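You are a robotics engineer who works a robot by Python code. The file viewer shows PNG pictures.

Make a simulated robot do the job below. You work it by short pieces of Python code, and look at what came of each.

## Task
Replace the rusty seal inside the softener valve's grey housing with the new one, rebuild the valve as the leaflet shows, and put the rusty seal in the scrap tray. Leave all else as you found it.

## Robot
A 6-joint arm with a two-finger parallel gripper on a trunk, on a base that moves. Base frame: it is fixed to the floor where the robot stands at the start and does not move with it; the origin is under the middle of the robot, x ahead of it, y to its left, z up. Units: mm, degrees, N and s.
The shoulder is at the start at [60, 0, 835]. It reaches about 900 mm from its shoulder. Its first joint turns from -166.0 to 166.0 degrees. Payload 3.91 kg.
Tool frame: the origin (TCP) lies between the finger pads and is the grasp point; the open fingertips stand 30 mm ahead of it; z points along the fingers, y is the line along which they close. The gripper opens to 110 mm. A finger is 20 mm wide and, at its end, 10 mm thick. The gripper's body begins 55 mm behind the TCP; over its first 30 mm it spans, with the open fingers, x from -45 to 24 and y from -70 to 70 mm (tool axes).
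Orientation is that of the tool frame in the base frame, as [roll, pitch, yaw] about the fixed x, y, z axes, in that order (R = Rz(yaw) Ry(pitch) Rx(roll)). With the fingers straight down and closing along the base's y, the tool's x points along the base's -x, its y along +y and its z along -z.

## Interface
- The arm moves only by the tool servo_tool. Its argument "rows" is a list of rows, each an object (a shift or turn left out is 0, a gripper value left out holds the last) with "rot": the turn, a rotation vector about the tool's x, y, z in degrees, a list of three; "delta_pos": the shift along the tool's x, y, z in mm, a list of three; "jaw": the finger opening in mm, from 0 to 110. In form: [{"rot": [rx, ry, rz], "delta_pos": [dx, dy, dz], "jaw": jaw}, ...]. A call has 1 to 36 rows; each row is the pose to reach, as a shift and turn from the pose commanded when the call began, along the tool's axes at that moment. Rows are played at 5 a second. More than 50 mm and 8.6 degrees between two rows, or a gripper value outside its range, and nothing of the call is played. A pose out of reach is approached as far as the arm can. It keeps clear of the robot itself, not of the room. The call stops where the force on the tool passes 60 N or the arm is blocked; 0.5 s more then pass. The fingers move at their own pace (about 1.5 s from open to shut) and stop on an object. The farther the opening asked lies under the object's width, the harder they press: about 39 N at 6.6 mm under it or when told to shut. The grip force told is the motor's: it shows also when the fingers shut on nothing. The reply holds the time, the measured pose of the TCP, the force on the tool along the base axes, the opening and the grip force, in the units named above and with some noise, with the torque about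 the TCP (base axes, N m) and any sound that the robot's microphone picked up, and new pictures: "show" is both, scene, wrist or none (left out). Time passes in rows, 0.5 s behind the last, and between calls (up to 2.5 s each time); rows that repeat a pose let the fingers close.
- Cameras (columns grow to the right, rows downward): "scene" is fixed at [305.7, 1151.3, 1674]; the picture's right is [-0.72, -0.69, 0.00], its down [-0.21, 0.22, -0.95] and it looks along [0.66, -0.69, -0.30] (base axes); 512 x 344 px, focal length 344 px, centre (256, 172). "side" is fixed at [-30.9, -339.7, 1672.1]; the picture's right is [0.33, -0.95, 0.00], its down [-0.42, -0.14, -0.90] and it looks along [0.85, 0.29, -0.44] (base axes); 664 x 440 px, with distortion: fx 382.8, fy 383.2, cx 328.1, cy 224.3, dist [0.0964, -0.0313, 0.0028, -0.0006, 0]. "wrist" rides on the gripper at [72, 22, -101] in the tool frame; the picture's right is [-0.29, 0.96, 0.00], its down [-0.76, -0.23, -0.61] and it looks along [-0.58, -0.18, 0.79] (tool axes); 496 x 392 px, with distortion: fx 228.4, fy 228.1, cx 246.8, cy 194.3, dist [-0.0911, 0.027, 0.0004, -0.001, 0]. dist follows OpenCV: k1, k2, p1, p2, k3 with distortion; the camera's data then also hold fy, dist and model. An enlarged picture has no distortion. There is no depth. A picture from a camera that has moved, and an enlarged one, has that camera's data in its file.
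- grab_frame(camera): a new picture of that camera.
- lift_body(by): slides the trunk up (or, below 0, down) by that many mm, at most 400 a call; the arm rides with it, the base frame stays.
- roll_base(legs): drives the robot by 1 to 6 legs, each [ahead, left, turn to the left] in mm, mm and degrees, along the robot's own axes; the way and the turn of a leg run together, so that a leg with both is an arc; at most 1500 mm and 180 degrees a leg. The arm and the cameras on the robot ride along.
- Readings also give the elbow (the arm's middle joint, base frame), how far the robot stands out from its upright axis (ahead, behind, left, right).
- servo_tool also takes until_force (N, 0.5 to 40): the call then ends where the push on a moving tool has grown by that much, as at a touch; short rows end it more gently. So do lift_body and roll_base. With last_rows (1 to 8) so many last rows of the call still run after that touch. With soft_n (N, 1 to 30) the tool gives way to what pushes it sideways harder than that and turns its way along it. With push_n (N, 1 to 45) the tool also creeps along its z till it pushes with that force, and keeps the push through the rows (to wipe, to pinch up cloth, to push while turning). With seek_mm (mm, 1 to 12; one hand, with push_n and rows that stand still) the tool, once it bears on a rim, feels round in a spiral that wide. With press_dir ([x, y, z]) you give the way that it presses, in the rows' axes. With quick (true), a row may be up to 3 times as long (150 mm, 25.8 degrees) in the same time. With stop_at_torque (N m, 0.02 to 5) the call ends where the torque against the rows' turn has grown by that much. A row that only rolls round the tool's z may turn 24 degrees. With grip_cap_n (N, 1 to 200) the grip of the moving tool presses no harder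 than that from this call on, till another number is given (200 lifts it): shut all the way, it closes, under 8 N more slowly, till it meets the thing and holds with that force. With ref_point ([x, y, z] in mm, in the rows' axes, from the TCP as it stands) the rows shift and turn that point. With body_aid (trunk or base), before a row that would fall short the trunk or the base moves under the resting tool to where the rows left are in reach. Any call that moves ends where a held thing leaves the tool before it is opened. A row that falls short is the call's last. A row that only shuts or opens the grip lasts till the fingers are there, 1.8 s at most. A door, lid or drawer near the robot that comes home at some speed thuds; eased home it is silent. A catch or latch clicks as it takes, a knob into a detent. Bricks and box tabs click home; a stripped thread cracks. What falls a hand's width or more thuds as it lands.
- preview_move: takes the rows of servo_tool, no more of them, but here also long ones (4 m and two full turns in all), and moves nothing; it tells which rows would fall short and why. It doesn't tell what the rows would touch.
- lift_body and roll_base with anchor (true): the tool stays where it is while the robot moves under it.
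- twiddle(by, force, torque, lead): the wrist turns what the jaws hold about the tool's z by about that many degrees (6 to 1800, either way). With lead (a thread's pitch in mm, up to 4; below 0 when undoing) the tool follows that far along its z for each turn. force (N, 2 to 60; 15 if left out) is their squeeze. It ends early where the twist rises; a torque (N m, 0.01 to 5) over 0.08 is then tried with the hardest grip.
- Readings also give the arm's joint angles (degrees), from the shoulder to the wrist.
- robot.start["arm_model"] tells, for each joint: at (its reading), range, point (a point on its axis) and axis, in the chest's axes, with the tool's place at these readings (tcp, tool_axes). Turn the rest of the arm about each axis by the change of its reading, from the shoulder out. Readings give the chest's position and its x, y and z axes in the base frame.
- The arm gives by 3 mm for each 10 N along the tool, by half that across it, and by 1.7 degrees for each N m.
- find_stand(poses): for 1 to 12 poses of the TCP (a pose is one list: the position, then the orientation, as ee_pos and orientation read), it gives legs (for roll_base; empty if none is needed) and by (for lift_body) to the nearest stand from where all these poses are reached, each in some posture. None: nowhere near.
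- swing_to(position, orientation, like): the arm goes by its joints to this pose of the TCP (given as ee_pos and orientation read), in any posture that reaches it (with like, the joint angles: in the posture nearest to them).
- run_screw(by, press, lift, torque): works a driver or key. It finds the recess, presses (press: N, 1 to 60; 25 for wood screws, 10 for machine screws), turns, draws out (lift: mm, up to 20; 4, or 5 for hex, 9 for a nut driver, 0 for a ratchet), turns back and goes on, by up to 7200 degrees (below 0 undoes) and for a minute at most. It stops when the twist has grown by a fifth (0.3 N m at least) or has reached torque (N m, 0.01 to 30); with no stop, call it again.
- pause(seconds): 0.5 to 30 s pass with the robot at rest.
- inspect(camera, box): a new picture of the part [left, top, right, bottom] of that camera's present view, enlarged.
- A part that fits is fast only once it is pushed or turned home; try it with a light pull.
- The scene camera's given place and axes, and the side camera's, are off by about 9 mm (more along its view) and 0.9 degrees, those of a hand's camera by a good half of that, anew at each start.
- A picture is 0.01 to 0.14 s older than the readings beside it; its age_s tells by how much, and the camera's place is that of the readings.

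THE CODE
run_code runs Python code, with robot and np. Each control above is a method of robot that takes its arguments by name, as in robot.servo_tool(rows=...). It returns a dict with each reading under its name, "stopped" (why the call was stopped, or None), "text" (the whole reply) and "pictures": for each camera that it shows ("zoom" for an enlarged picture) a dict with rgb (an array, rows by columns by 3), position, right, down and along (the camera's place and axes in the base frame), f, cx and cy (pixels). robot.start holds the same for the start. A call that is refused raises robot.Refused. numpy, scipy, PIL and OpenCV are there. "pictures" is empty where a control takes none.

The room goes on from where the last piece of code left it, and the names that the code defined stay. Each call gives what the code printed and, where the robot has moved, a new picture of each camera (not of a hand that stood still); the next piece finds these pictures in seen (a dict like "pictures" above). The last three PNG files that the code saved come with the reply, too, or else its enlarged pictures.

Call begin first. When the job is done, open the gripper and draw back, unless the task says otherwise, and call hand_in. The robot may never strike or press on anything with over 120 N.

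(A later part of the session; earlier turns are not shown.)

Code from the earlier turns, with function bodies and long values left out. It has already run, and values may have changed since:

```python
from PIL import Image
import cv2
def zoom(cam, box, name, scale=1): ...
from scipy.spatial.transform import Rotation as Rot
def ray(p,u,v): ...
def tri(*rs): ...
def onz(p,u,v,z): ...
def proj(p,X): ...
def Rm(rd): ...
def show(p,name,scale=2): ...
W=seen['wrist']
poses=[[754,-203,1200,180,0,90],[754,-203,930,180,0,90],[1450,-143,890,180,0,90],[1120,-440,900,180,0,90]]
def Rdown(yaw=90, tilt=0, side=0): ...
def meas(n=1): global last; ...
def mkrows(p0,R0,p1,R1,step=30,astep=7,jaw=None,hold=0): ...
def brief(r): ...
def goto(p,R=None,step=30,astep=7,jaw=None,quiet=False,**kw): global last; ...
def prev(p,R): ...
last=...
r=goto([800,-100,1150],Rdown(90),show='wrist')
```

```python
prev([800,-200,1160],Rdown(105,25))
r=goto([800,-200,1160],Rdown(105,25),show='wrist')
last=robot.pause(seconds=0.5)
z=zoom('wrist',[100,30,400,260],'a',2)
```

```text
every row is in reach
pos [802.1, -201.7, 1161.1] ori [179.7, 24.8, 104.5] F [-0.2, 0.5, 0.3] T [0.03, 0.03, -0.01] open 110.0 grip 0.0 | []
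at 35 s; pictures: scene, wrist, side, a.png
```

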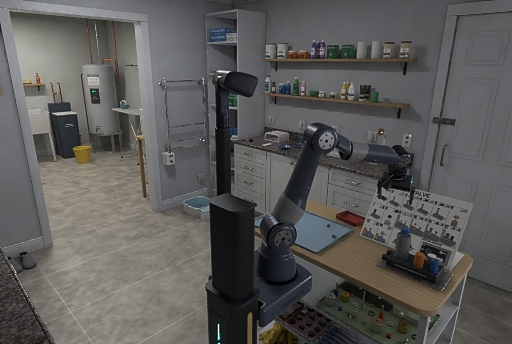

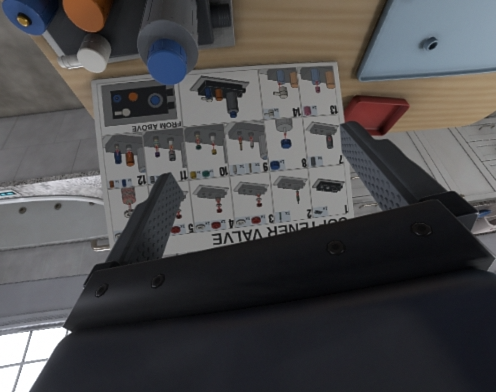

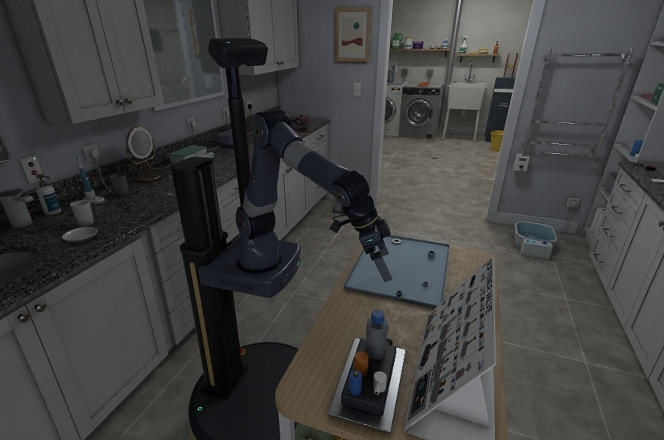

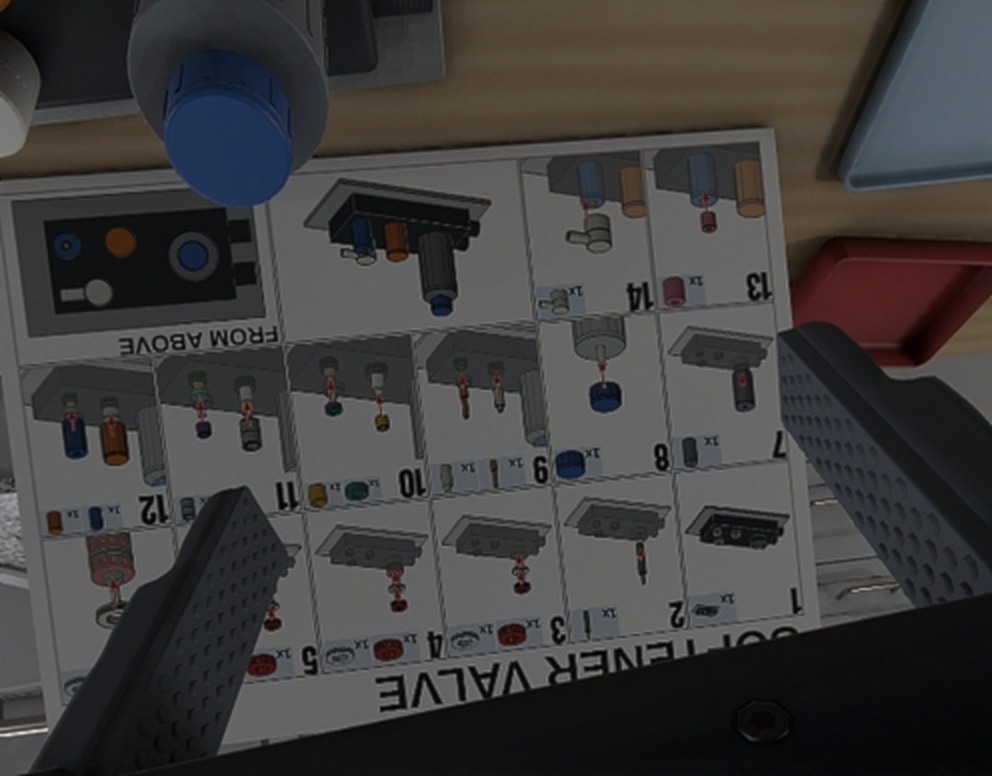

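```python
def zoomr(box,name,scale=2,gain=1.6,rot=True):
    p=robot.inspect(camera='wrist',box=box)['pictures']['zoom']
    a=np.clip(p['rgb'].astype(float)*gain,0,255).astype(np.uint8)
    if rot:a=a[::-1,::-1]
    im=Image.fromarray(np.ascontiguousarray(a)); im.resize((int(im.width*scale),int(im.height*scale)),Image.LANCZOS).save(name+'.png'); return p
zoomr([180,160,280,240],'a');zoomr([255,115,355,225],'b');zoomr([95,65,265,140],'c');
```

```text
at 35 s; pictures: a.png, b.png, c.png
```

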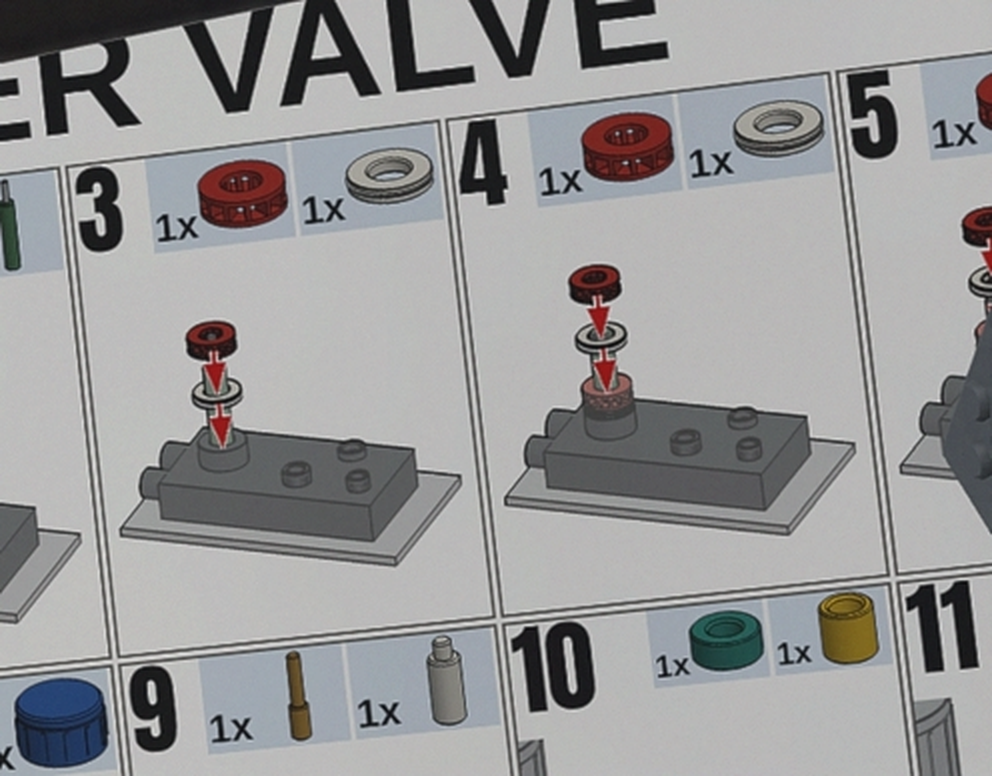

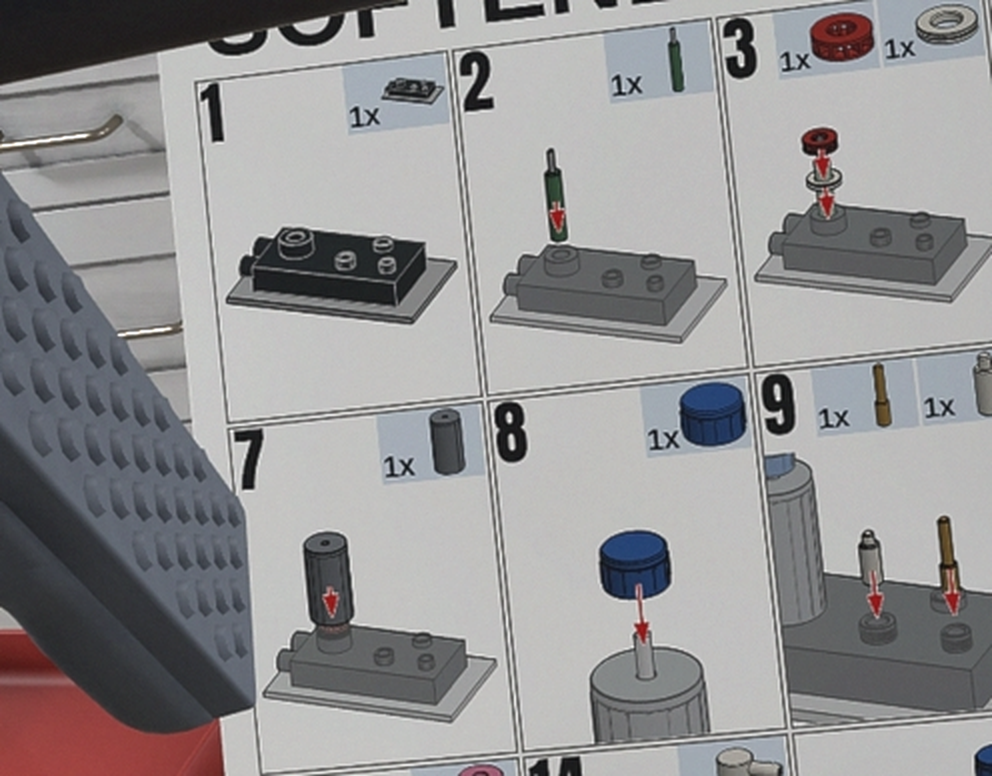

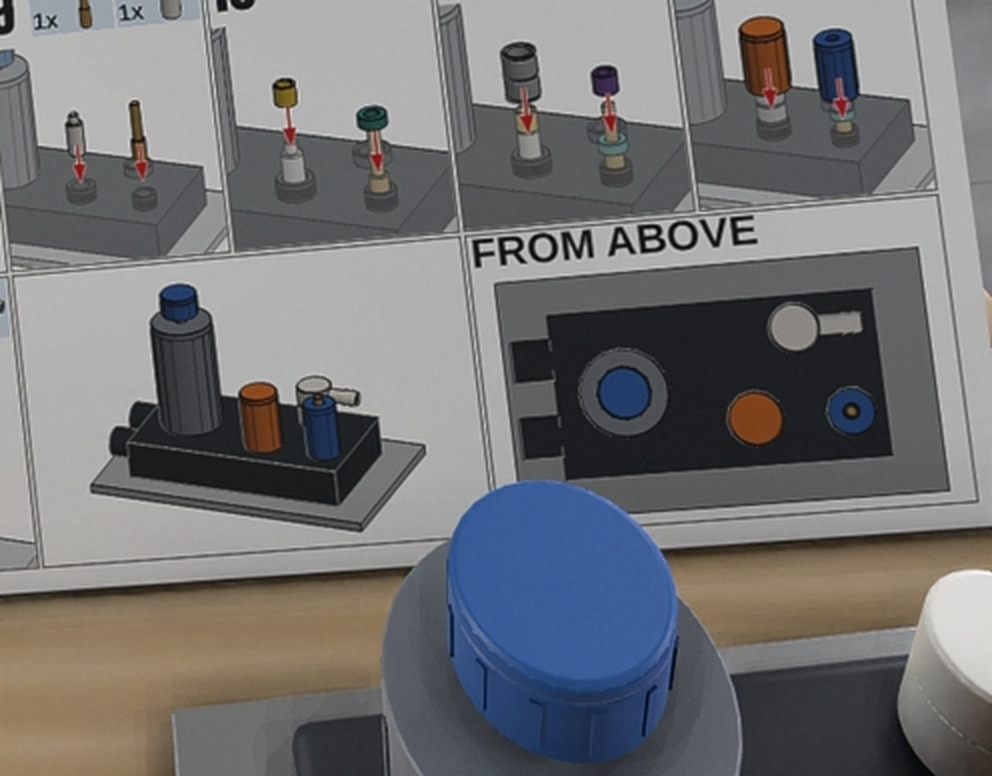

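```python
views=[]
def snap(box=None):
    global last
    last=robot.pause(seconds=0.5)
    g=robot.grab_frame(camera='wrist')
    v={'pos':np.array(last['ee_pos']),'R':Rm(last),'pic':g['pictures']['wrist'],'j':last['joint angles']}
    if box is not None: v['zoom']=robot.inspect(camera='wrist',box=box)['pictures']['zoom']
    return v
cal=[([800,-200,1160],105,25,0),([880,-200,1140],70,25,0),([950,-250,1150],50,25,0),([720,-200,1150],130,25,0),([680,-260,1170],155,15,0),
 ([780,-270,1200],105,0,0),([800,-270,1170],75,0,0),([800,-150,1130],100,40,0),([800,-240,1180],100,15,20),([800,-240,1180],100,15,-20),([780,-230,1130],105,15,0)]
for p,y,t,s in cal:
    goto(p,Rdown(y,t,s),quiet=True)
    if last['stopped']: break
    views.append(snap()); print(last['ee_pos'],last['orientation'])
ims=[v['pic']['rgb'] for v in views]+[np.zeros_like(views[0]['pic']['rgb'])]*(12-len(views))
Image.fromarray(np.vstack([np.hstack([im[:300] for im in ims[i*3:i*3+3]]) for i in range(4)])).save('a.png')
```

```text
[799.4, -199.9, 1159.6] [-179.8, 25.1, 105.1]
[878.7, -196.3, 1139.0] [-179.7, 24.9, 70.2]
[951.4, -250.3, 1151.0] [179.5, 25.0, 50.0]
[718.3, -201.2, 1150.5] [179.7, 25.0, 129.7]
[684.6, -257.2, 1167.8] [-179.9, 15.3, 153.7]
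[779.1, -269.2, 1201.5] [180.0, 0.2, 104.9]
[800.3, -269.2, 1169.6] [-179.9, -0.2, 75.4]
[798.7, -149.7, 1127.6] [-179.9, 40.1, 99.6]
[801.3, -239.8, 1179.3] [-160.2, 15.0, 99.8]
[800.9, -239.9, 1182.3] [160.4, 15.3, 100.6]
[779.7, -230.5, 1130.3] [179.7, 15.0, 104.8]
at 60 s; pictures: scene, wrist, side, a.png
```

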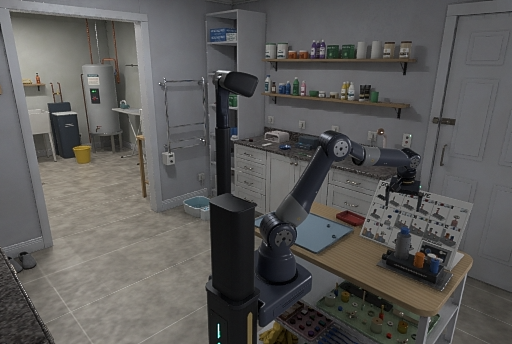

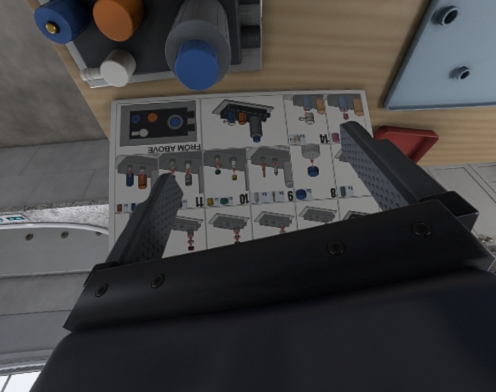

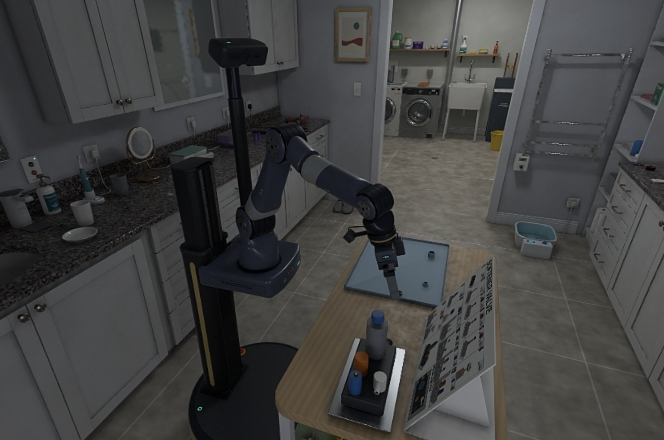

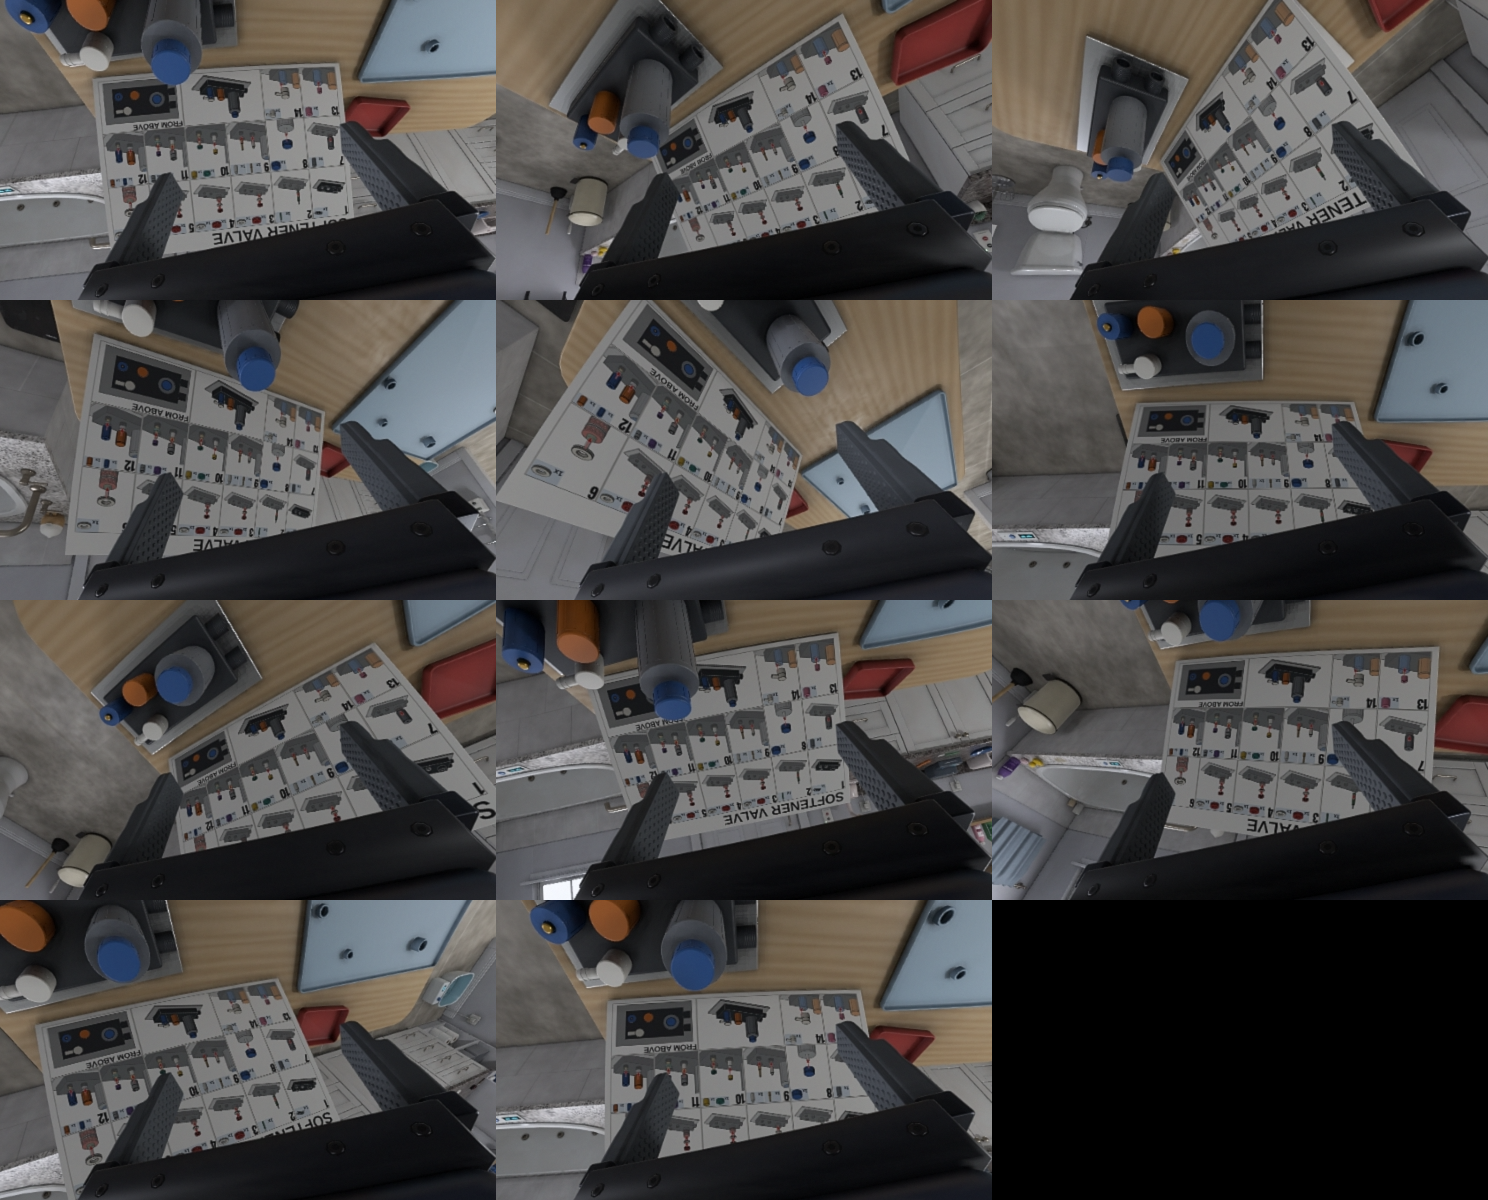

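```python
from scipy.optimize import least_squares
def camT(v):
    p=v['pic'];Rc=np.stack([p['right'],p['down'],p['along']],1)
    return v['R'].inv().apply(p['position']-v['pos']), v['R'].inv().as_matrix()@Rc
t0=np.mean([camT(v)[0] for v in views],0);R0c=Rot.from_matrix([camT(v)[1] for v in views]).mean()
print(t0,np.std([camT(v)[0] for v in views],0),R0c.as_matrix().T)
def corr(p,x):
    # correct picture's camera pose by mount error x (cam-frame rotvec deg, cam-frame shift mm)
    q=dict(p);Rc=np.stack([p['right'],p['down'],p['along']],1)
    q['position']=p['position']+Rc@x[3:6];Rn=Rc@Rot.from_rotvec(x[:3],degrees=True).as_matrix()
    q['right'],q['down'],q['along']=Rn.T;return q
gm=np.ones((392,496),np.uint8)*255
cv2.fillPoly(gm,[np.array([(0,392),(55,325),(85,260),(125,205),(160,168),(175,168),(188,195),(172,250),(375,205),(336,155),(336,118),(362,118),(400,140),(460,190),(496,215),(496,392)])],0)
O=np.array([1005.,-322,858]);ex=np.array([-1.,0,0]);ey=np.array([0,-140,252.]);ey/=np.linalg.norm(ey)
# plane from corner triangulation
c1=tri(ray(views[0]['pic'],340,63),ray(views[1]['pic'],840-496,15),ray(views[10]['pic'],861-496,90))
c2=tri(ray(views[0]['pic'],92,79),ray(views[3]['pic'],92,36),ray(views[4]['pic'],632-496,1),ray(views[8]['pic'],1177-992,48))
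c3=tri(ray(views[3]['pic'],66,254),ray(views[4]['pic'],497-496,193))
print(c1,c2,c3)
O=c1[0];ex=c2[0]-O;ex/=np.linalg.norm(ex);ey=c3[0]-c2[0];ey-=ex*(ey@ex);ey/=np.linalg.norm(ey)
gx,gy=np.meshgrid(np.arange(0,430.),np.arange(0,300.))
def rect(p):
    uv=proj(p,O+gx.reshape(-1,1)*ex+gy.reshape(-1,1)*ey).astype(np.float32).reshape(300,430,2)
    g=cv2.cvtColor(p['rgb'],cv2.COLOR_RGB2GRAY)
    return cv2.remap(g,uv[...,0],uv[...,1],cv2.INTER_CUBIC),cv2.remap(gm,uv[...,0],uv[...,1],cv2.INTER_NEAREST)
rs=[rect(v['pic']) for v in views]
ims=[a*(m>0) for a,m in rs]+[rs[0][0]*0]
Image.fromarray(np.vstack([np.hstack([im[::-1] for im in ims[i*3:i*3+3]]) for i in range(4)])).save('a.png')
```

```text
[  71.97   22.02 -100.04] [0.62 0.57 0.58] [[-0.29  0.96 -0.  ]
 [-0.76 -0.23 -0.61]
 [-0.58 -0.18  0.79]]
(array([ 996.6 , -314.69,  865.12]), [0.5, 1.4, 1.1]) (array([ 576.97, -314.2 ,  844.51]), [4.2, 5.9, 15.2, 24.2]) (array([ 580.34, -441.94, 1117.69]), [3.3, 3.3])
at 60 s; pictures: a.png
```

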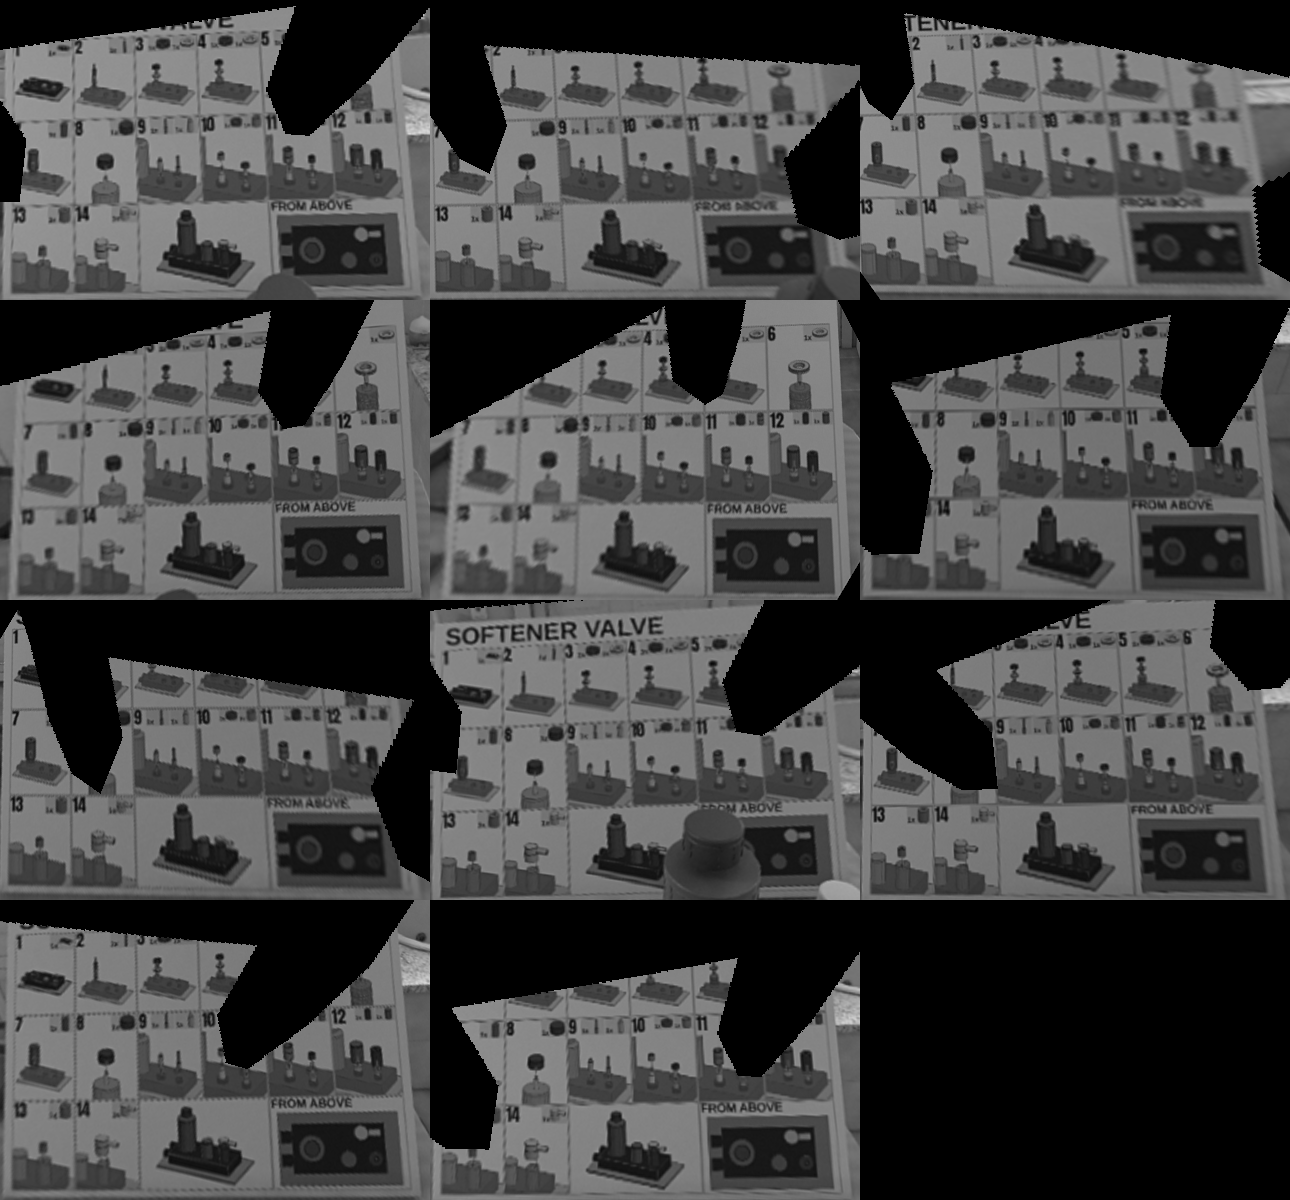

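```python
def fromee(v,p=None):
    q=dict(p or v['pic']);q['position']=v['pos']+v['R'].apply(t0);q['right'],q['down'],q['along']=(v['R']*R0c).as_matrix().T;return q
def match(pics,ref=0,srch=22):
    rs=[rect(p) for p in pics];obs=[];h=16;k=0
    for cy in range(25,290,22):
        for cx in range(25,410,22):
            refs=[i for i in [0,3,8,9,5] if (rs[i][1][cy-h:cy+h+1,cx-h:cx+h+1]>0).all()]
            if not refs: continue
            T=cv2.GaussianBlur(rs[refs[0]][0],(0,0),1.)[cy-h:cy+h+1,cx-h:cx+h+1]
            if T.std()<12: continue
            o=[]
            for i,(im,m) in enumerate(rs):
                im=cv2.GaussianBlur(im,(0,0),1.)
                x0=max(0,cx-h-srch);y0=max(0,cy-h-srch)
                M=cv2.matchTemplate(im[y0:cy+h+srch+1,x0:cx+h+srch+1],T,cv2.TM_CCOEFF_NORMED)
                _,mx,_,(a,b_)=cv2.minMaxLoc(M)
                if mx<0.88 or a==0 or b_==0 or a==M.shape[1]-1 or b_==M.shape[0]-1: continue
                if not (m[y0+b_:y0+b_+2*h+1,x0+a:x0+a+2*h+1]>0).all(): continue
                da=.5*(M[b_,a-1]-M[b_,a+1])/(M[b_,a-1]-2*mx+M[b_,a+1]);db=.5*(M[b_-1,a]-M[b_+1,a])/(M[b_-1,a]-2*mx+M[b_+1,a])
                X=O+(x0+a+da+h)*ex+(y0+b_+db+h)*ey
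                o.append((k,i,*proj(pics[i],X)[0]))
            if len(o)>=4: obs+=o;k+=1
    return np.array(obs)
def ba(pics,obs,free=False):
    K=int(obs[:,0].max())+1
    nr=np.array([ (lambda d,p:[d@p['right'],d@p['down'],d@p['along']])(ray(pics[int(i)],u,v)[1],pics[int(i)]) for k,i,u,v in obs])
    ki=obs[:,0].astype(int);vi=obs[:,1].astype(int)
    def res(x,ret=False):
        cs=[corr(p,x[:6]+(x[6+6*i:12+6*i] if free else 0)) for i,p in enumerate(pics)]
        Rs=np.array([np.stack([c['right'],c['down'],c['along']],1) for c in cs]);os_=np.array([c['position'] for c in cs])
        d=np.einsum('nij,nj->ni',Rs[vi],nr);d/=np.linalg.norm(d,axis=1)[:,None];o=os_[vi]
        M=np.eye(3)-d[:,:,None]*d[:,None,:];A=np.zeros((K,3,3));B=np.zeros((K,3))
        np.add.at(A,ki,M);np.add.at(B,ki,np.einsum('nij,nj->ni',M,o));X=np.linalg.solve(A,B[...,None])[...,0]
        e=X[ki]-o;e/=np.linalg.norm(e,axis=1)[:,None];r_=((e-d)*228).ravel()
        if ret:return X,r_
        if free: r_=np.r_[r_,(x[6:].reshape(-1,6)/np.array([.1,.1,.1,.5,.5,.5])).ravel()*0.3]
        return r_
    s=least_squares(res,np.zeros(6+(6*len(pics) if free else 0)),loss='soft_l1',f_scale=0.5)
    X,r_=res(s.x,True);return s.x,X,np.sqrt(np.median((r_.reshape(-1,3)**2).sum(1)))
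picsA=[v['pic'] for v in views];picsB=[fromee(v) for v in views]
obs=match(picsA);print(len(obs))
x,X,e=ba(picsA,obs);print(x,e)
c=X.mean(0);n=np.linalg.svd(X-c)[2][2];print(c,n)
O=O-n*((O-c)@n);ex-=n*(ex@n);ex/=np.linalg.norm(ex);ey-=n*(ey@n);ey-=ex*(ey@ex);ey/=np.linalg.norm(ey)
obs=match([corr(p,x) for p in picsA],srch=6);print(len(obs))
for pics in (picsA,picsB):
    x,X,e=ba(pics,obs);print(x,e)
    x,X,e=ba(pics,obs,True);print(x[:6],e,x[6:].reshape(-1,6).std(0))
```

```text
1365
[-0.56 -0.18  0.91 -4.95 -0.99  0.01] 0.37111421401845623
[ 775.23 -375.31  953.49] [-0.03 -0.86 -0.5 ]
1484
[-0.6  -0.2   0.92 -4.81 -1.26  0.02] 0.35603639605191795
[-0.64 -0.21  0.64 -4.27 -0.2   2.14] 0.04834874810993459 [0.05 0.04 0.05 0.15 0.33 0.27]
[-0.8  -0.19  0.98 -4.77 -0.99 -0.53] 0.3121268939770719
[-0.67 -0.1   0.71 -4.35  0.71  1.27] 0.04836098535736925 [0.05 0.04 0.04 0.23 0.28 0.33]
at 60 s; pictures: none, as the robot has not moved
```

```python
XC=np.array([-0.65,-0.15,0.68,-4.3,0.3,1.7])
def cam(v,key='pic'): return corr(fromee(v,v[key]) if key=='pic' else v[key],XC)
capuv={0:(171,66),3:(256,74),4:(809-496,78),5:(1208-992,41),6:(173,85),7:(673-496,106),9:(119,62),10:(692-496,71)}
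print(tri(*[ray(cam(views[i]),*uv) for i,uv in capuv.items()]))
CAP=tri(*[ray(cam(views[i]),*uv) for i,uv in capuv.items()])[0]
def fine(p,R,tol=0.35,n=3,**kw):
    global last
    for i in range(n):
        goto(p,R,quiet=True,**kw)
        if last['stopped']:return last
        last=robot.pause(seconds=0.5)
        if np.linalg.norm(np.array(last['ee_pos'])-p)<tol and (Rm(last).inv()*R).magnitude()<np.radians(0.2):break
    return last
def snapat(X,half=45):
    v=snap();u,w=proj(cam(v),X)[0]
    box=[int(u-half*496/392),int(w-half),int(u+half*496/392),int(w+half)]
    box=[max(0,box[0]),max(0,box[1]),min(496,box[2]),min(392,box[3])]
    v['zoom']=robot.inspect(camera='wrist',box=box)['pictures']['zoom'];return v
cv_=[]
for yaw in (180,135,90,45,0,-45):
    fine(CAP+[0,0,55],Rdown(yaw),n=2)
    if last['stopped']:break
    cv_.append(snapat(CAP-[0,0,15],55));print(last['ee_pos'],last['orientation'],last['joint angles'])
Image.fromarray(np.vstack([np.hstack([v['zoom']['rgb'] for v in cv_[i*3:i*3+3]]) for i in range(2)])).save('a.png')
```

```text
(array([ 745.78, -209.9 , 1021.01]), [0.3, 0.7, 1.7, 1.0, 1.8, 0.8, 0.4, 2.1])
[746.1, -209.7, 1076.0] [-179.8, 0.1, -179.8] [29.2, 46.0, 0.0, 54.0, 0.1, 79.9, -118.9]
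[746.4, -210.1, 1075.1] [-179.6, 0.0, 135.1] [29.2, 45.8, 0.0, 54.2, -0.1, 79.6, -73.7]
[748.5, -209.6, 1074.4] [179.8, -0.1, 90.3] [29.1, 46.0, 0.0, 54.3, 0.0, 79.9, -28.7]
[747.5, -209.5, 1076.2] [179.8, -0.1, 44.9] [29.3, 45.9, 0.0, 54.1, 0.3, 80.0, 16.3]
[743.3, -208.8, 1074.5] [-179.8, 0.1, 0.1] [29.3, 46.1, 0.0, 53.9, -0.3, 80.0, 61.2]
[745.0, -211.1, 1076.3] [179.8, -0.3, -45.2] [29.5, 46.0, 0.0, 54.2, 0.4, 79.6, 106.1]
at 83 s; pictures: scene, wrist, side, a.png
```

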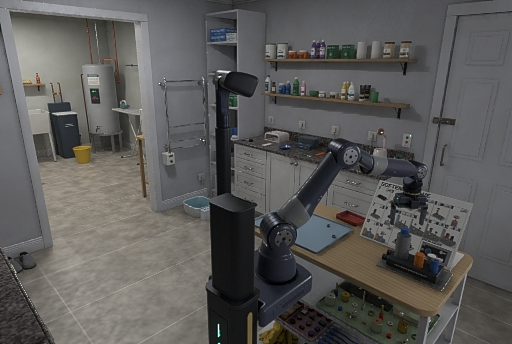

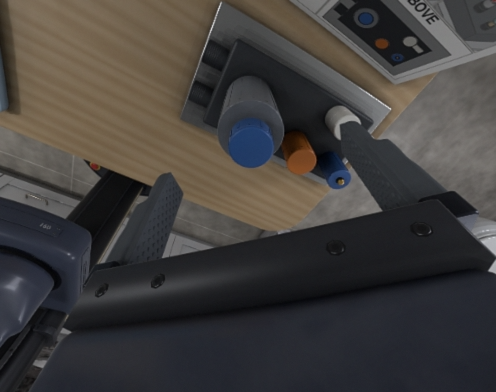

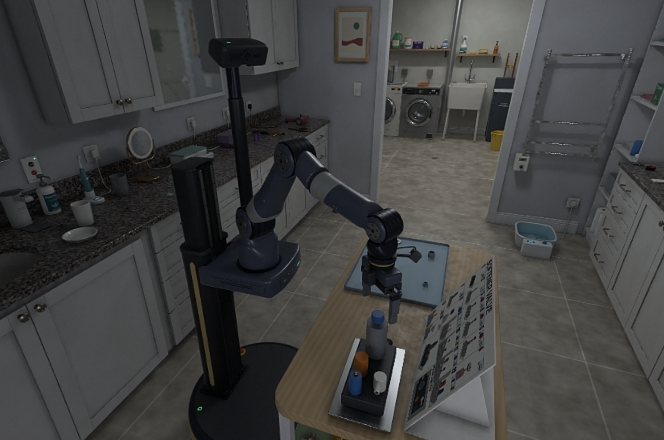

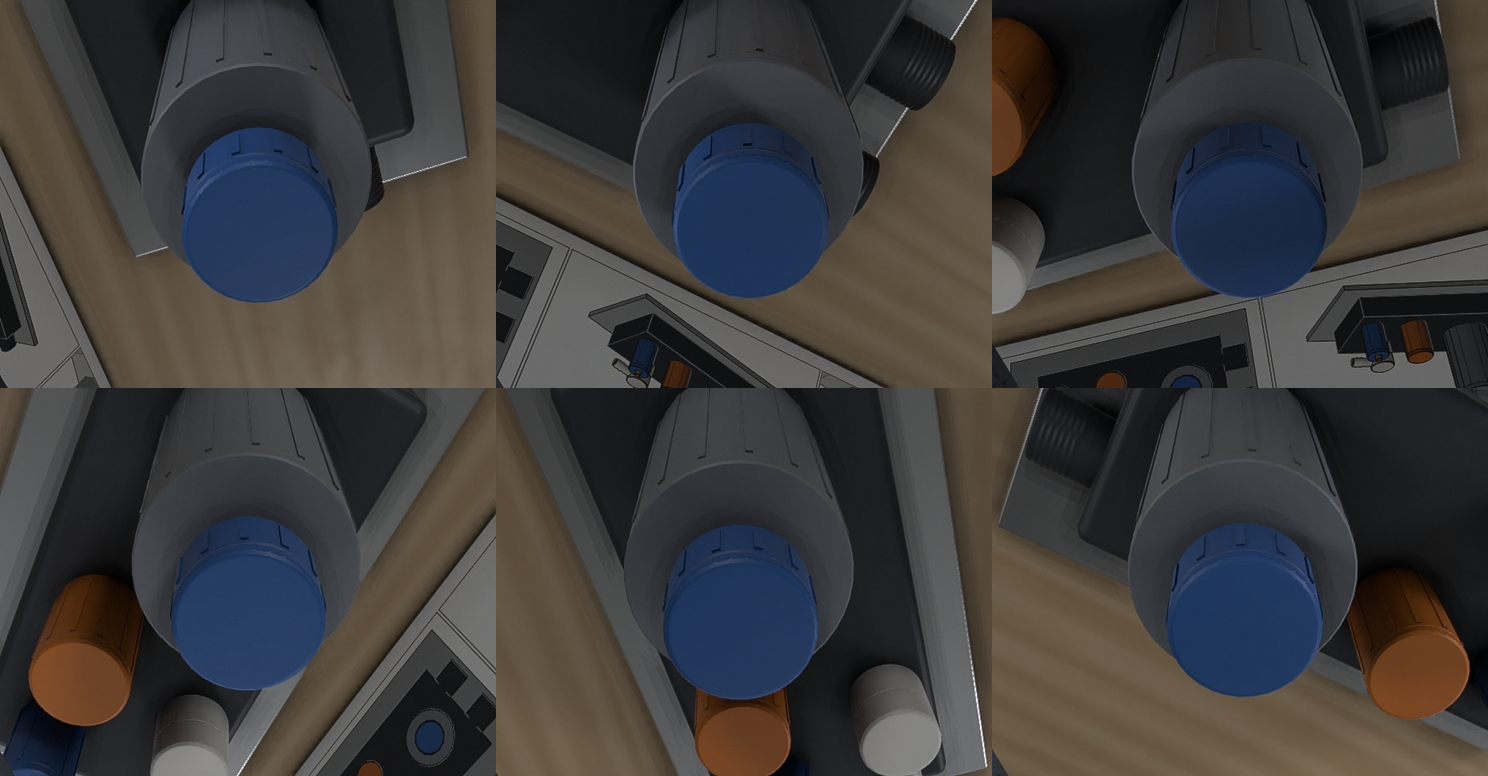

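```python
TH=np.linspace(0,2*np.pi,48,endpoint=False);DIRS=np.stack([np.cos(TH),np.sin(TH)],1)
PH=np.linspace(0,2*np.pi,180,endpoint=False)
def circ(c,r): return np.array(c)+r*np.stack([np.cos(PH),np.sin(PH),0*PH],1)
def blob(mask,seed):
    n,l,st_,ce=cv2.connectedComponentsWithStats(mask.astype(np.uint8))
    k=l[int(seed[1]),int(seed[0])]
    if k==0:
        k=1+np.argmin([np.linalg.norm(ce[i]-seed)+(1e4 if st_[i,4]<300 else 0) for i in range(1,n)])
    return l==k
def bluemask(p,seed):
    a=cv2.GaussianBlur(p['rgb'].astype(np.float32),(0,0),0.8)
    m=(a[...,2]-a[...,0])/(a[...,2]+a[...,0]+1)>0.3
    m=cv2.morphologyEx(m.astype(np.uint8),cv2.MORPH_OPEN,np.ones((5,5)))
    return blob(m,seed)
def supp(m):
    pts=np.argwhere(m)[:,::-1].astype(float);return (pts@DIRS.T).max(0)+0.3
def fitcyl(ps,hs,x0,xc=None):
    def res(x):
        P=np.vstack([circ([x[0],x[1],x[2]],x[4]),circ([x[0],x[1],x[3]],x[4])])
        return np.concatenate([(proj(p,P)@DIRS.T).max(0)-h for p,h in zip(ps,hs)])
    s=least_squares(res,x0,loss='soft_l1');return s.x,np.sqrt(np.mean(s.fun**2))
def zcam(v,src='A',key='zoom'):
    p=v[key]
    if src=='A':return corr(p,XC)
    # pose from ee reading: keep the zoom's turn relative to the full picture
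    q=dict(p);q['position']=v['pos']+v['R'].apply(t0)
    Rz=np.stack([p['right'],p['down'],p['along']],1)
    q['right'],q['down'],q['along']=(v['R']*R0c).as_matrix().T
    return corr(q,XC)
v=cv_[0];print({k:x for k,x in v['zoom'].items() if k!='rgb'});print({k:x for k,x in v['pic'].items() if k!='rgb'})
hs=[supp(bluemask(v['zoom'],proj(zcam(v),CAP)[0])) for v in cv_]
for src in 'AB':
    ps=[zcam(v,src) for v in cv_]
    x,e=fitcyl(ps,hs,[*CAP,1003,17]);print(src,x,e)
    for p,h in zip(ps,hs):
        s=least_squares(lambda y:(proj(p,np.vstack([circ([*y,x[2]],x[4]),circ([*y,x[3]],x[4])]))@DIRS.T).max(0)-h,x[:2]);print('  ',s.x,np.sqrt(np.mean(s.fun**2)))
```

```text
{'position': array([ 674. , -187.3, 1176.7]), 'right': array([ 0.29,  0.96, -0.  ]), 'down': array([ 0.76, -0.23,  0.61]), 'along': array([ 0.58, -0.18, -0.79]), 'f': 777.4, 'cx': 230.6, 'cy': 402.3, 'age_s': 0.023}
{'position': array([ 674. , -187.3, 1176.7]), 'right': array([ 0.29,  0.96, -0.  ]), 'down': array([ 0.76, -0.23,  0.61]), 'along': array([ 0.58, -0.18, -0.79]), 'f': 228.4, 'cx': 246.8, 'cy': 194.3, 'fy': 228.1, 'dist': array([-0.09,  0.03,  0.  , -0.  ,  0.  ]), 'model': 'radial', 'age_s': 0.023}
A [ 745.35 -208.02 1026.31 1008.77   16.21] 1.809159470210253
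   [ 745.11 -207.21] 0.6712035971462919
   [ 745.12 -208.18] 0.6445752632743869
   [ 745.97 -208.51] 0.6362990395246032
   [ 745.18 -208.06] 0.90821553475544
   [ 745.64 -208.22] 0.7880206766915212
   [ 745.3  -207.87] 0.44111036178166846
B [ 745.84 -208.47 1024.33 1005.82   16.23] 3.594634352043366
   [ 745.96 -207.76] 0.7804896650253563
   [ 745.87 -208.05] 0.7944298129746545
   [ 747.17 -208.93] 0.7676972589789599
   [ 746.24 -209.19] 0.7919582470765525
   [ 744.35 -208.17] 0.841838310796686
   [ 745.03 -209.43] 0.9938064790193649
at 83 s; pictures: none, as the robot has not moved
```

```python
CAPM=np.array([745.35,-208.02,1026.31,1008.77,16.21])
def tcpA(p):
    Rc=Rot.from_matrix(np.stack([p['right'],p['down'],p['along']],1));R=Rc*R0c.inv()
    return p['position']-R.apply(t0),R
def capxy(v):
    p=zcam(v);h=supp(bluemask(v['zoom'],proj(p,CAPM[:3])[0]))
    return least_squares(lambda y:(proj(p,np.vstack([circ([*y,CAPM[2]],CAPM[4]),circ([*y,CAPM[3]],CAPM[4])]))@DIRS.T).max(0)-h,CAPM[:2]).x
goto([745.4,-208,1078],Rdown(90))
Rc_=Rdown(90);cum=np.zeros(3)
for d in [(0,0,0),(0,0,0),(1,0,0),(1,0,0),(1,0,0),(-1,0,0),(-1,0,0),(-1,0,0),(0,1,0),(0,1,0),(0,1,0),(0,-1,0),(0,-1,0),(0,-1,0),(0,0,-5),(0,0,5)]:
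    cum+=d
    r=robot.servo_tool(rows=[{'delta_pos':[float(a) for a in Rc_.inv().apply(d)]}])
    v=snapat(CAP-[0,0,15],55);pA,RA=tcpA(v['pic']);c=capxy(v)
    print(cum,'ee',v['pos']-cum,'A',pA-cum,'img',pA[:2]-(c-CAPM[:2])-cum[:2],last['orientation'],(Rc_.inv()*RA).as_rotvec(degrees=True))
```

```text
pos [744.4, -207.4, 1076.5] ori [179.9, -0.3, 90.4] F [-0.5, -0.1, 0.6] T [-0.03, 0.04, 0.01] open 110.0 grip 0.1 | []
[0. 0. 0.] ee [ 744.3 -207.3 1076.5] A [ 744.85 -207.09 1077.87] img [ 744.08 -206.48] [180.0, -0.2, 90.2] [ 0.07  0.25 -0.15]
[0. 0. 0.] ee [ 744.3 -207.3 1076.5] A [ 744.83 -207.08 1077.86] img [ 744.1  -206.48] [180.0, -0.2, 90.2] [ 0.07  0.25 -0.13]
[1. 0. 0.] ee [ 743.3 -207.3 1076.5] A [ 743.83 -207.08 1077.86] img [ 743.1  -206.46] [180.0, -0.2, 90.2] [ 0.07  0.25 -0.13]
[2. 0. 0.] ee [ 744.  -207.9 1076.4] A [ 742.67 -206.6  1077.22] img [ 743.08 -206.48] [180.0, -0.2, 90.2] [-0.06  0.25 -0.15]
[3. 0. 0.] ee [ 744.5 -207.3 1076.6] A [ 743.79 -207.18 1075.93] img [ 743.7  -207.41] [180.0, -0.2, 90.2] [-0.15  0.21 -0.2 ]
[2. 0. 0.] ee [ 745.  -206.8 1075.7] A [ 743.32 -208.15 1077.62] img [ 743.64 -206.89] [180.0, -0.2, 90.2] [-0.03  0.18 -0.23]
[1. 0. 0.] ee [ 744.9 -206.5 1076. ] A [ 744.12 -207.65 1077.92] img [ 744.46 -206.4 ] [180.0, -0.2, 90.2] [-0.03  0.18 -0.23]
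[0. 0. 0.] ee [ 745.1 -206.1 1076.9] A [ 745.12 -206.64 1077.42] img [ 744.17 -206.36] [180.0, -0.2, 90.2] [-0.1   0.24 -0.22]
[0. 1. 0.] ee [ 743.9 -205.5 1077.6] A [ 743.41 -206.39 1077.61] img [ 743.23 -206.09] [180.0, -0.2, 90.2] [-0.08  0.25 -0.15]
[0. 2. 0.] ee [ 744.7 -205.9 1076.6] A [ 744.37 -207.43 1076.72] img [ 743.69 -206.39] [180.0, -0.2, 90.2] [-0.05  0.17 -0.15]
[0. 3. 0.] ee [ 744.7 -207.  1076.6] A [ 744.37 -208.43 1076.72] img [ 743.7  -207.37] [180.0, -0.2, 90.2] [-0.05  0.17 -0.15]
[0. 2. 0.] ee [ 744.5 -207.5 1077.3] A [ 743.56 -208.05 1077.77] img [ 743.66 -206.67] [180.0, -0.2, 90.2] [-0.03  0.3  -0.26]
[0. 1. 0.] ee [ 744.  -206.7 1077.2] A [ 744.06 -207.35 1078.07] img [ 744.12 -205.88] [180.0, -0.2, 90.2] [-0.03  0.3  -0.26]
[0. 0. 0.] ee [ 744.8 -207.2 1077.2] A [ 743.8  -207.13 1077.59] img [ 743.57 -206.47] [180.0, -0.2, 90.2] [-0.09  0.18 -0.2 ]
[ 0.  0. -5.] ee [ 744.5 -206.7 1078. ] A [ 744.35 -206.41 1078.79] img [ 743.94 -205.99] [180.0, -0.2, 90.2] [-0.05  0.2  -0.22]
[0. 0. 0.] ee [ 745.2 -205.1 1076.5] A [ 743.58 -206.71 1078.06] img [ 743.95 -205.82] [180.0, -0.2, 90.2] [ 0.    0.24 -0.16]
at 103 s; pictures: scene, wrist, side, 176_zoom.png, 180_zoom.png, 184_zoom.png
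```

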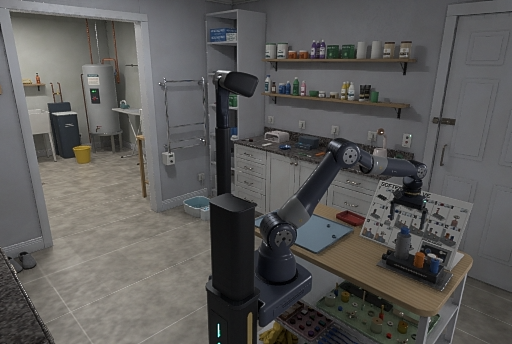

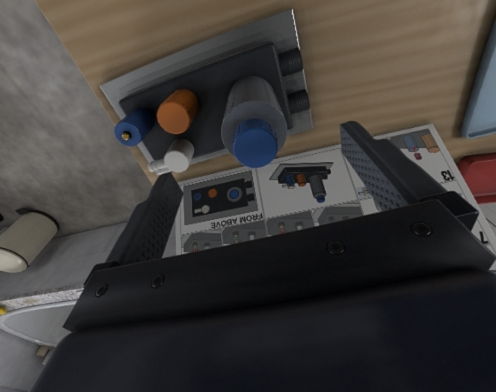

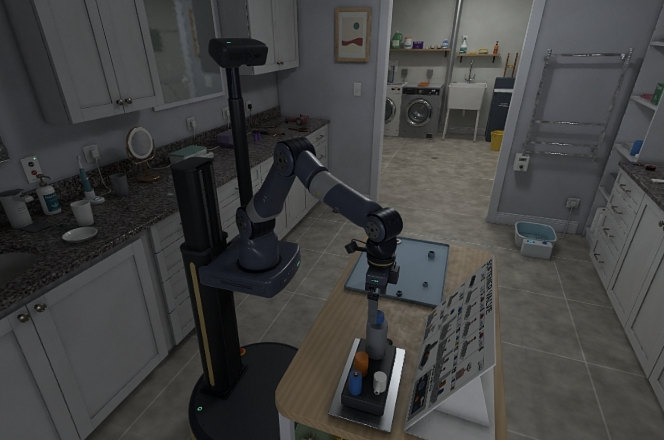

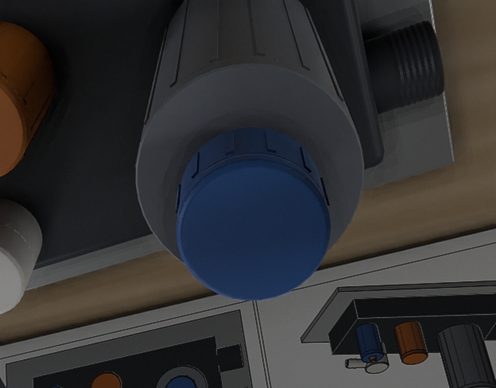

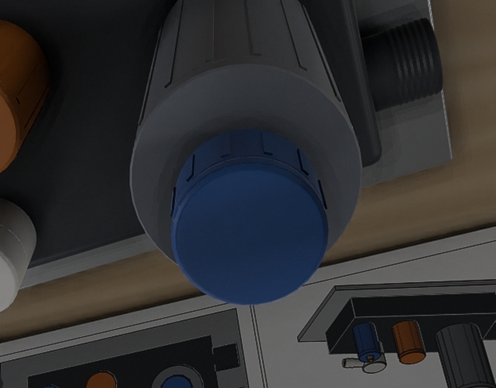

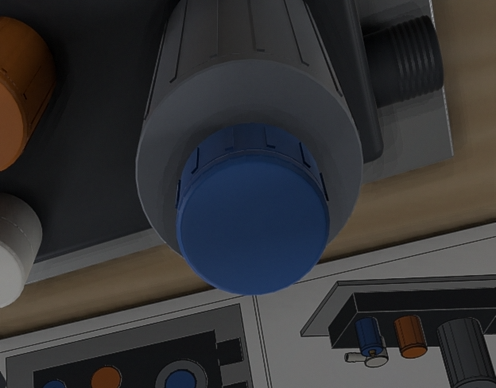

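```python
def avgcam(v,key='pic'):
    p=v[key];q=dict(p)
    pA,RA=tcpA(p);pos=(pA+v['pos'])/2;R=RA
    q['position']=pos+R.apply(t0);return q
picsC=[avgcam(v) for v in views];zs=[avgcam(v,'zoom') for v in cv_]
K=int(obs[:,0].max())+1;ki=obs[:,0].astype(int);vi=obs[:,1].astype(int)
nr=np.array([(lambda d,p:[d@p['right'],d@p['down'],d@p['along']])(ray(picsC[int(i)],u,v)[1],picsC[int(i)]) for k,i,u,v in obs])
good=[0,3,4,5,6,9,10]
def bluelow(p,seed):
    a=cv2.resize(p['rgb'],None,fx=4,fy=4,interpolation=cv2.INTER_CUBIC).astype(np.float32)
    m=(a[...,2]-a[...,0])/(a[...,2]+a[...,0]+1)>0.3
    m=blob(cv2.morphologyEx(m.astype(np.uint8),cv2.MORPH_OPEN,np.ones((9,9))),np.array(seed)*4)
    pts=(np.argwhere(m)[:,::-1]+0.5)/4-0.5;return (pts@DIRS.T).max(0)+0.1
hl={i:bluelow(views[i]['pic'],capuv[i]) for i in good}
def cylres(p,c,h): return (proj(p,np.vstack([circ([c[0],c[1],c[2]],c[4]),circ([c[0],c[1],c[3]],c[4])]))@DIRS.T).max(0)-h
def resj(x):
    xc=x[:6];c=x[6:11];pv=x[11:].reshape(-1,6)
    cs=[corr(p,xc+pv[i]) for i,p in enumerate(picsC)];cz=[corr(p,xc+pv[11+i]) for i,p in enumerate(zs)]
    Rs=np.array([np.stack([c_['right'],c_['down'],c_['along']],1) for c_ in cs]);os_=np.array([c_['position'] for c_ in cs])
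    d=np.einsum('nij,nj->ni',Rs[vi],nr);d/=np.linalg.norm(d,axis=1)[:,None];o=os_[vi]
    M=np.eye(3)-d[:,:,None]*d[:,None,:];A=np.zeros((K,3,3));B=np.zeros((K,3))
    np.add.at(A,ki,M);np.add.at(B,ki,np.einsum('nij,nj->ni',M,o));X=np.linalg.solve(A,B[...,None])[...,0]
    e=X[ki]-o;e/=np.linalg.norm(e,axis=1)[:,None]
    return np.r_[((e-d)*228).ravel()/0.15,np.concatenate([cylres(cs[i],c,hl[i]) for i in good])/1.0,np.concatenate([cylres(p,c,h) for p,h in zip(cz,hs)])/2.0,(pv/np.array([.06,.06,.06,.4,.4,.4])).ravel()]
s=least_squares(resj,np.r_[XC,CAPM,np.zeros(17*6)],loss='soft_l1',f_scale=2,max_nfev=15)
cov=np.linalg.inv(s.jac.T@s.jac)
print(s.x[:11],np.sqrt(np.diag(cov))[:11]);print(s.x[11:].reshape(-1,6).std(0))
```

```text
[  -0.59   -0.16    0.68   -4.61    0.44    1.19  745.48 -208.52 1024.5
 1006.69   16.32] [0.05 0.07 0.06 0.27 0.43 0.57 0.18 0.19 0.61 0.64 0.07]
[0.03 0.02 0.04 0.26 0.41 0.27]
at 103 s; pictures: none, as the robot has not moved
```

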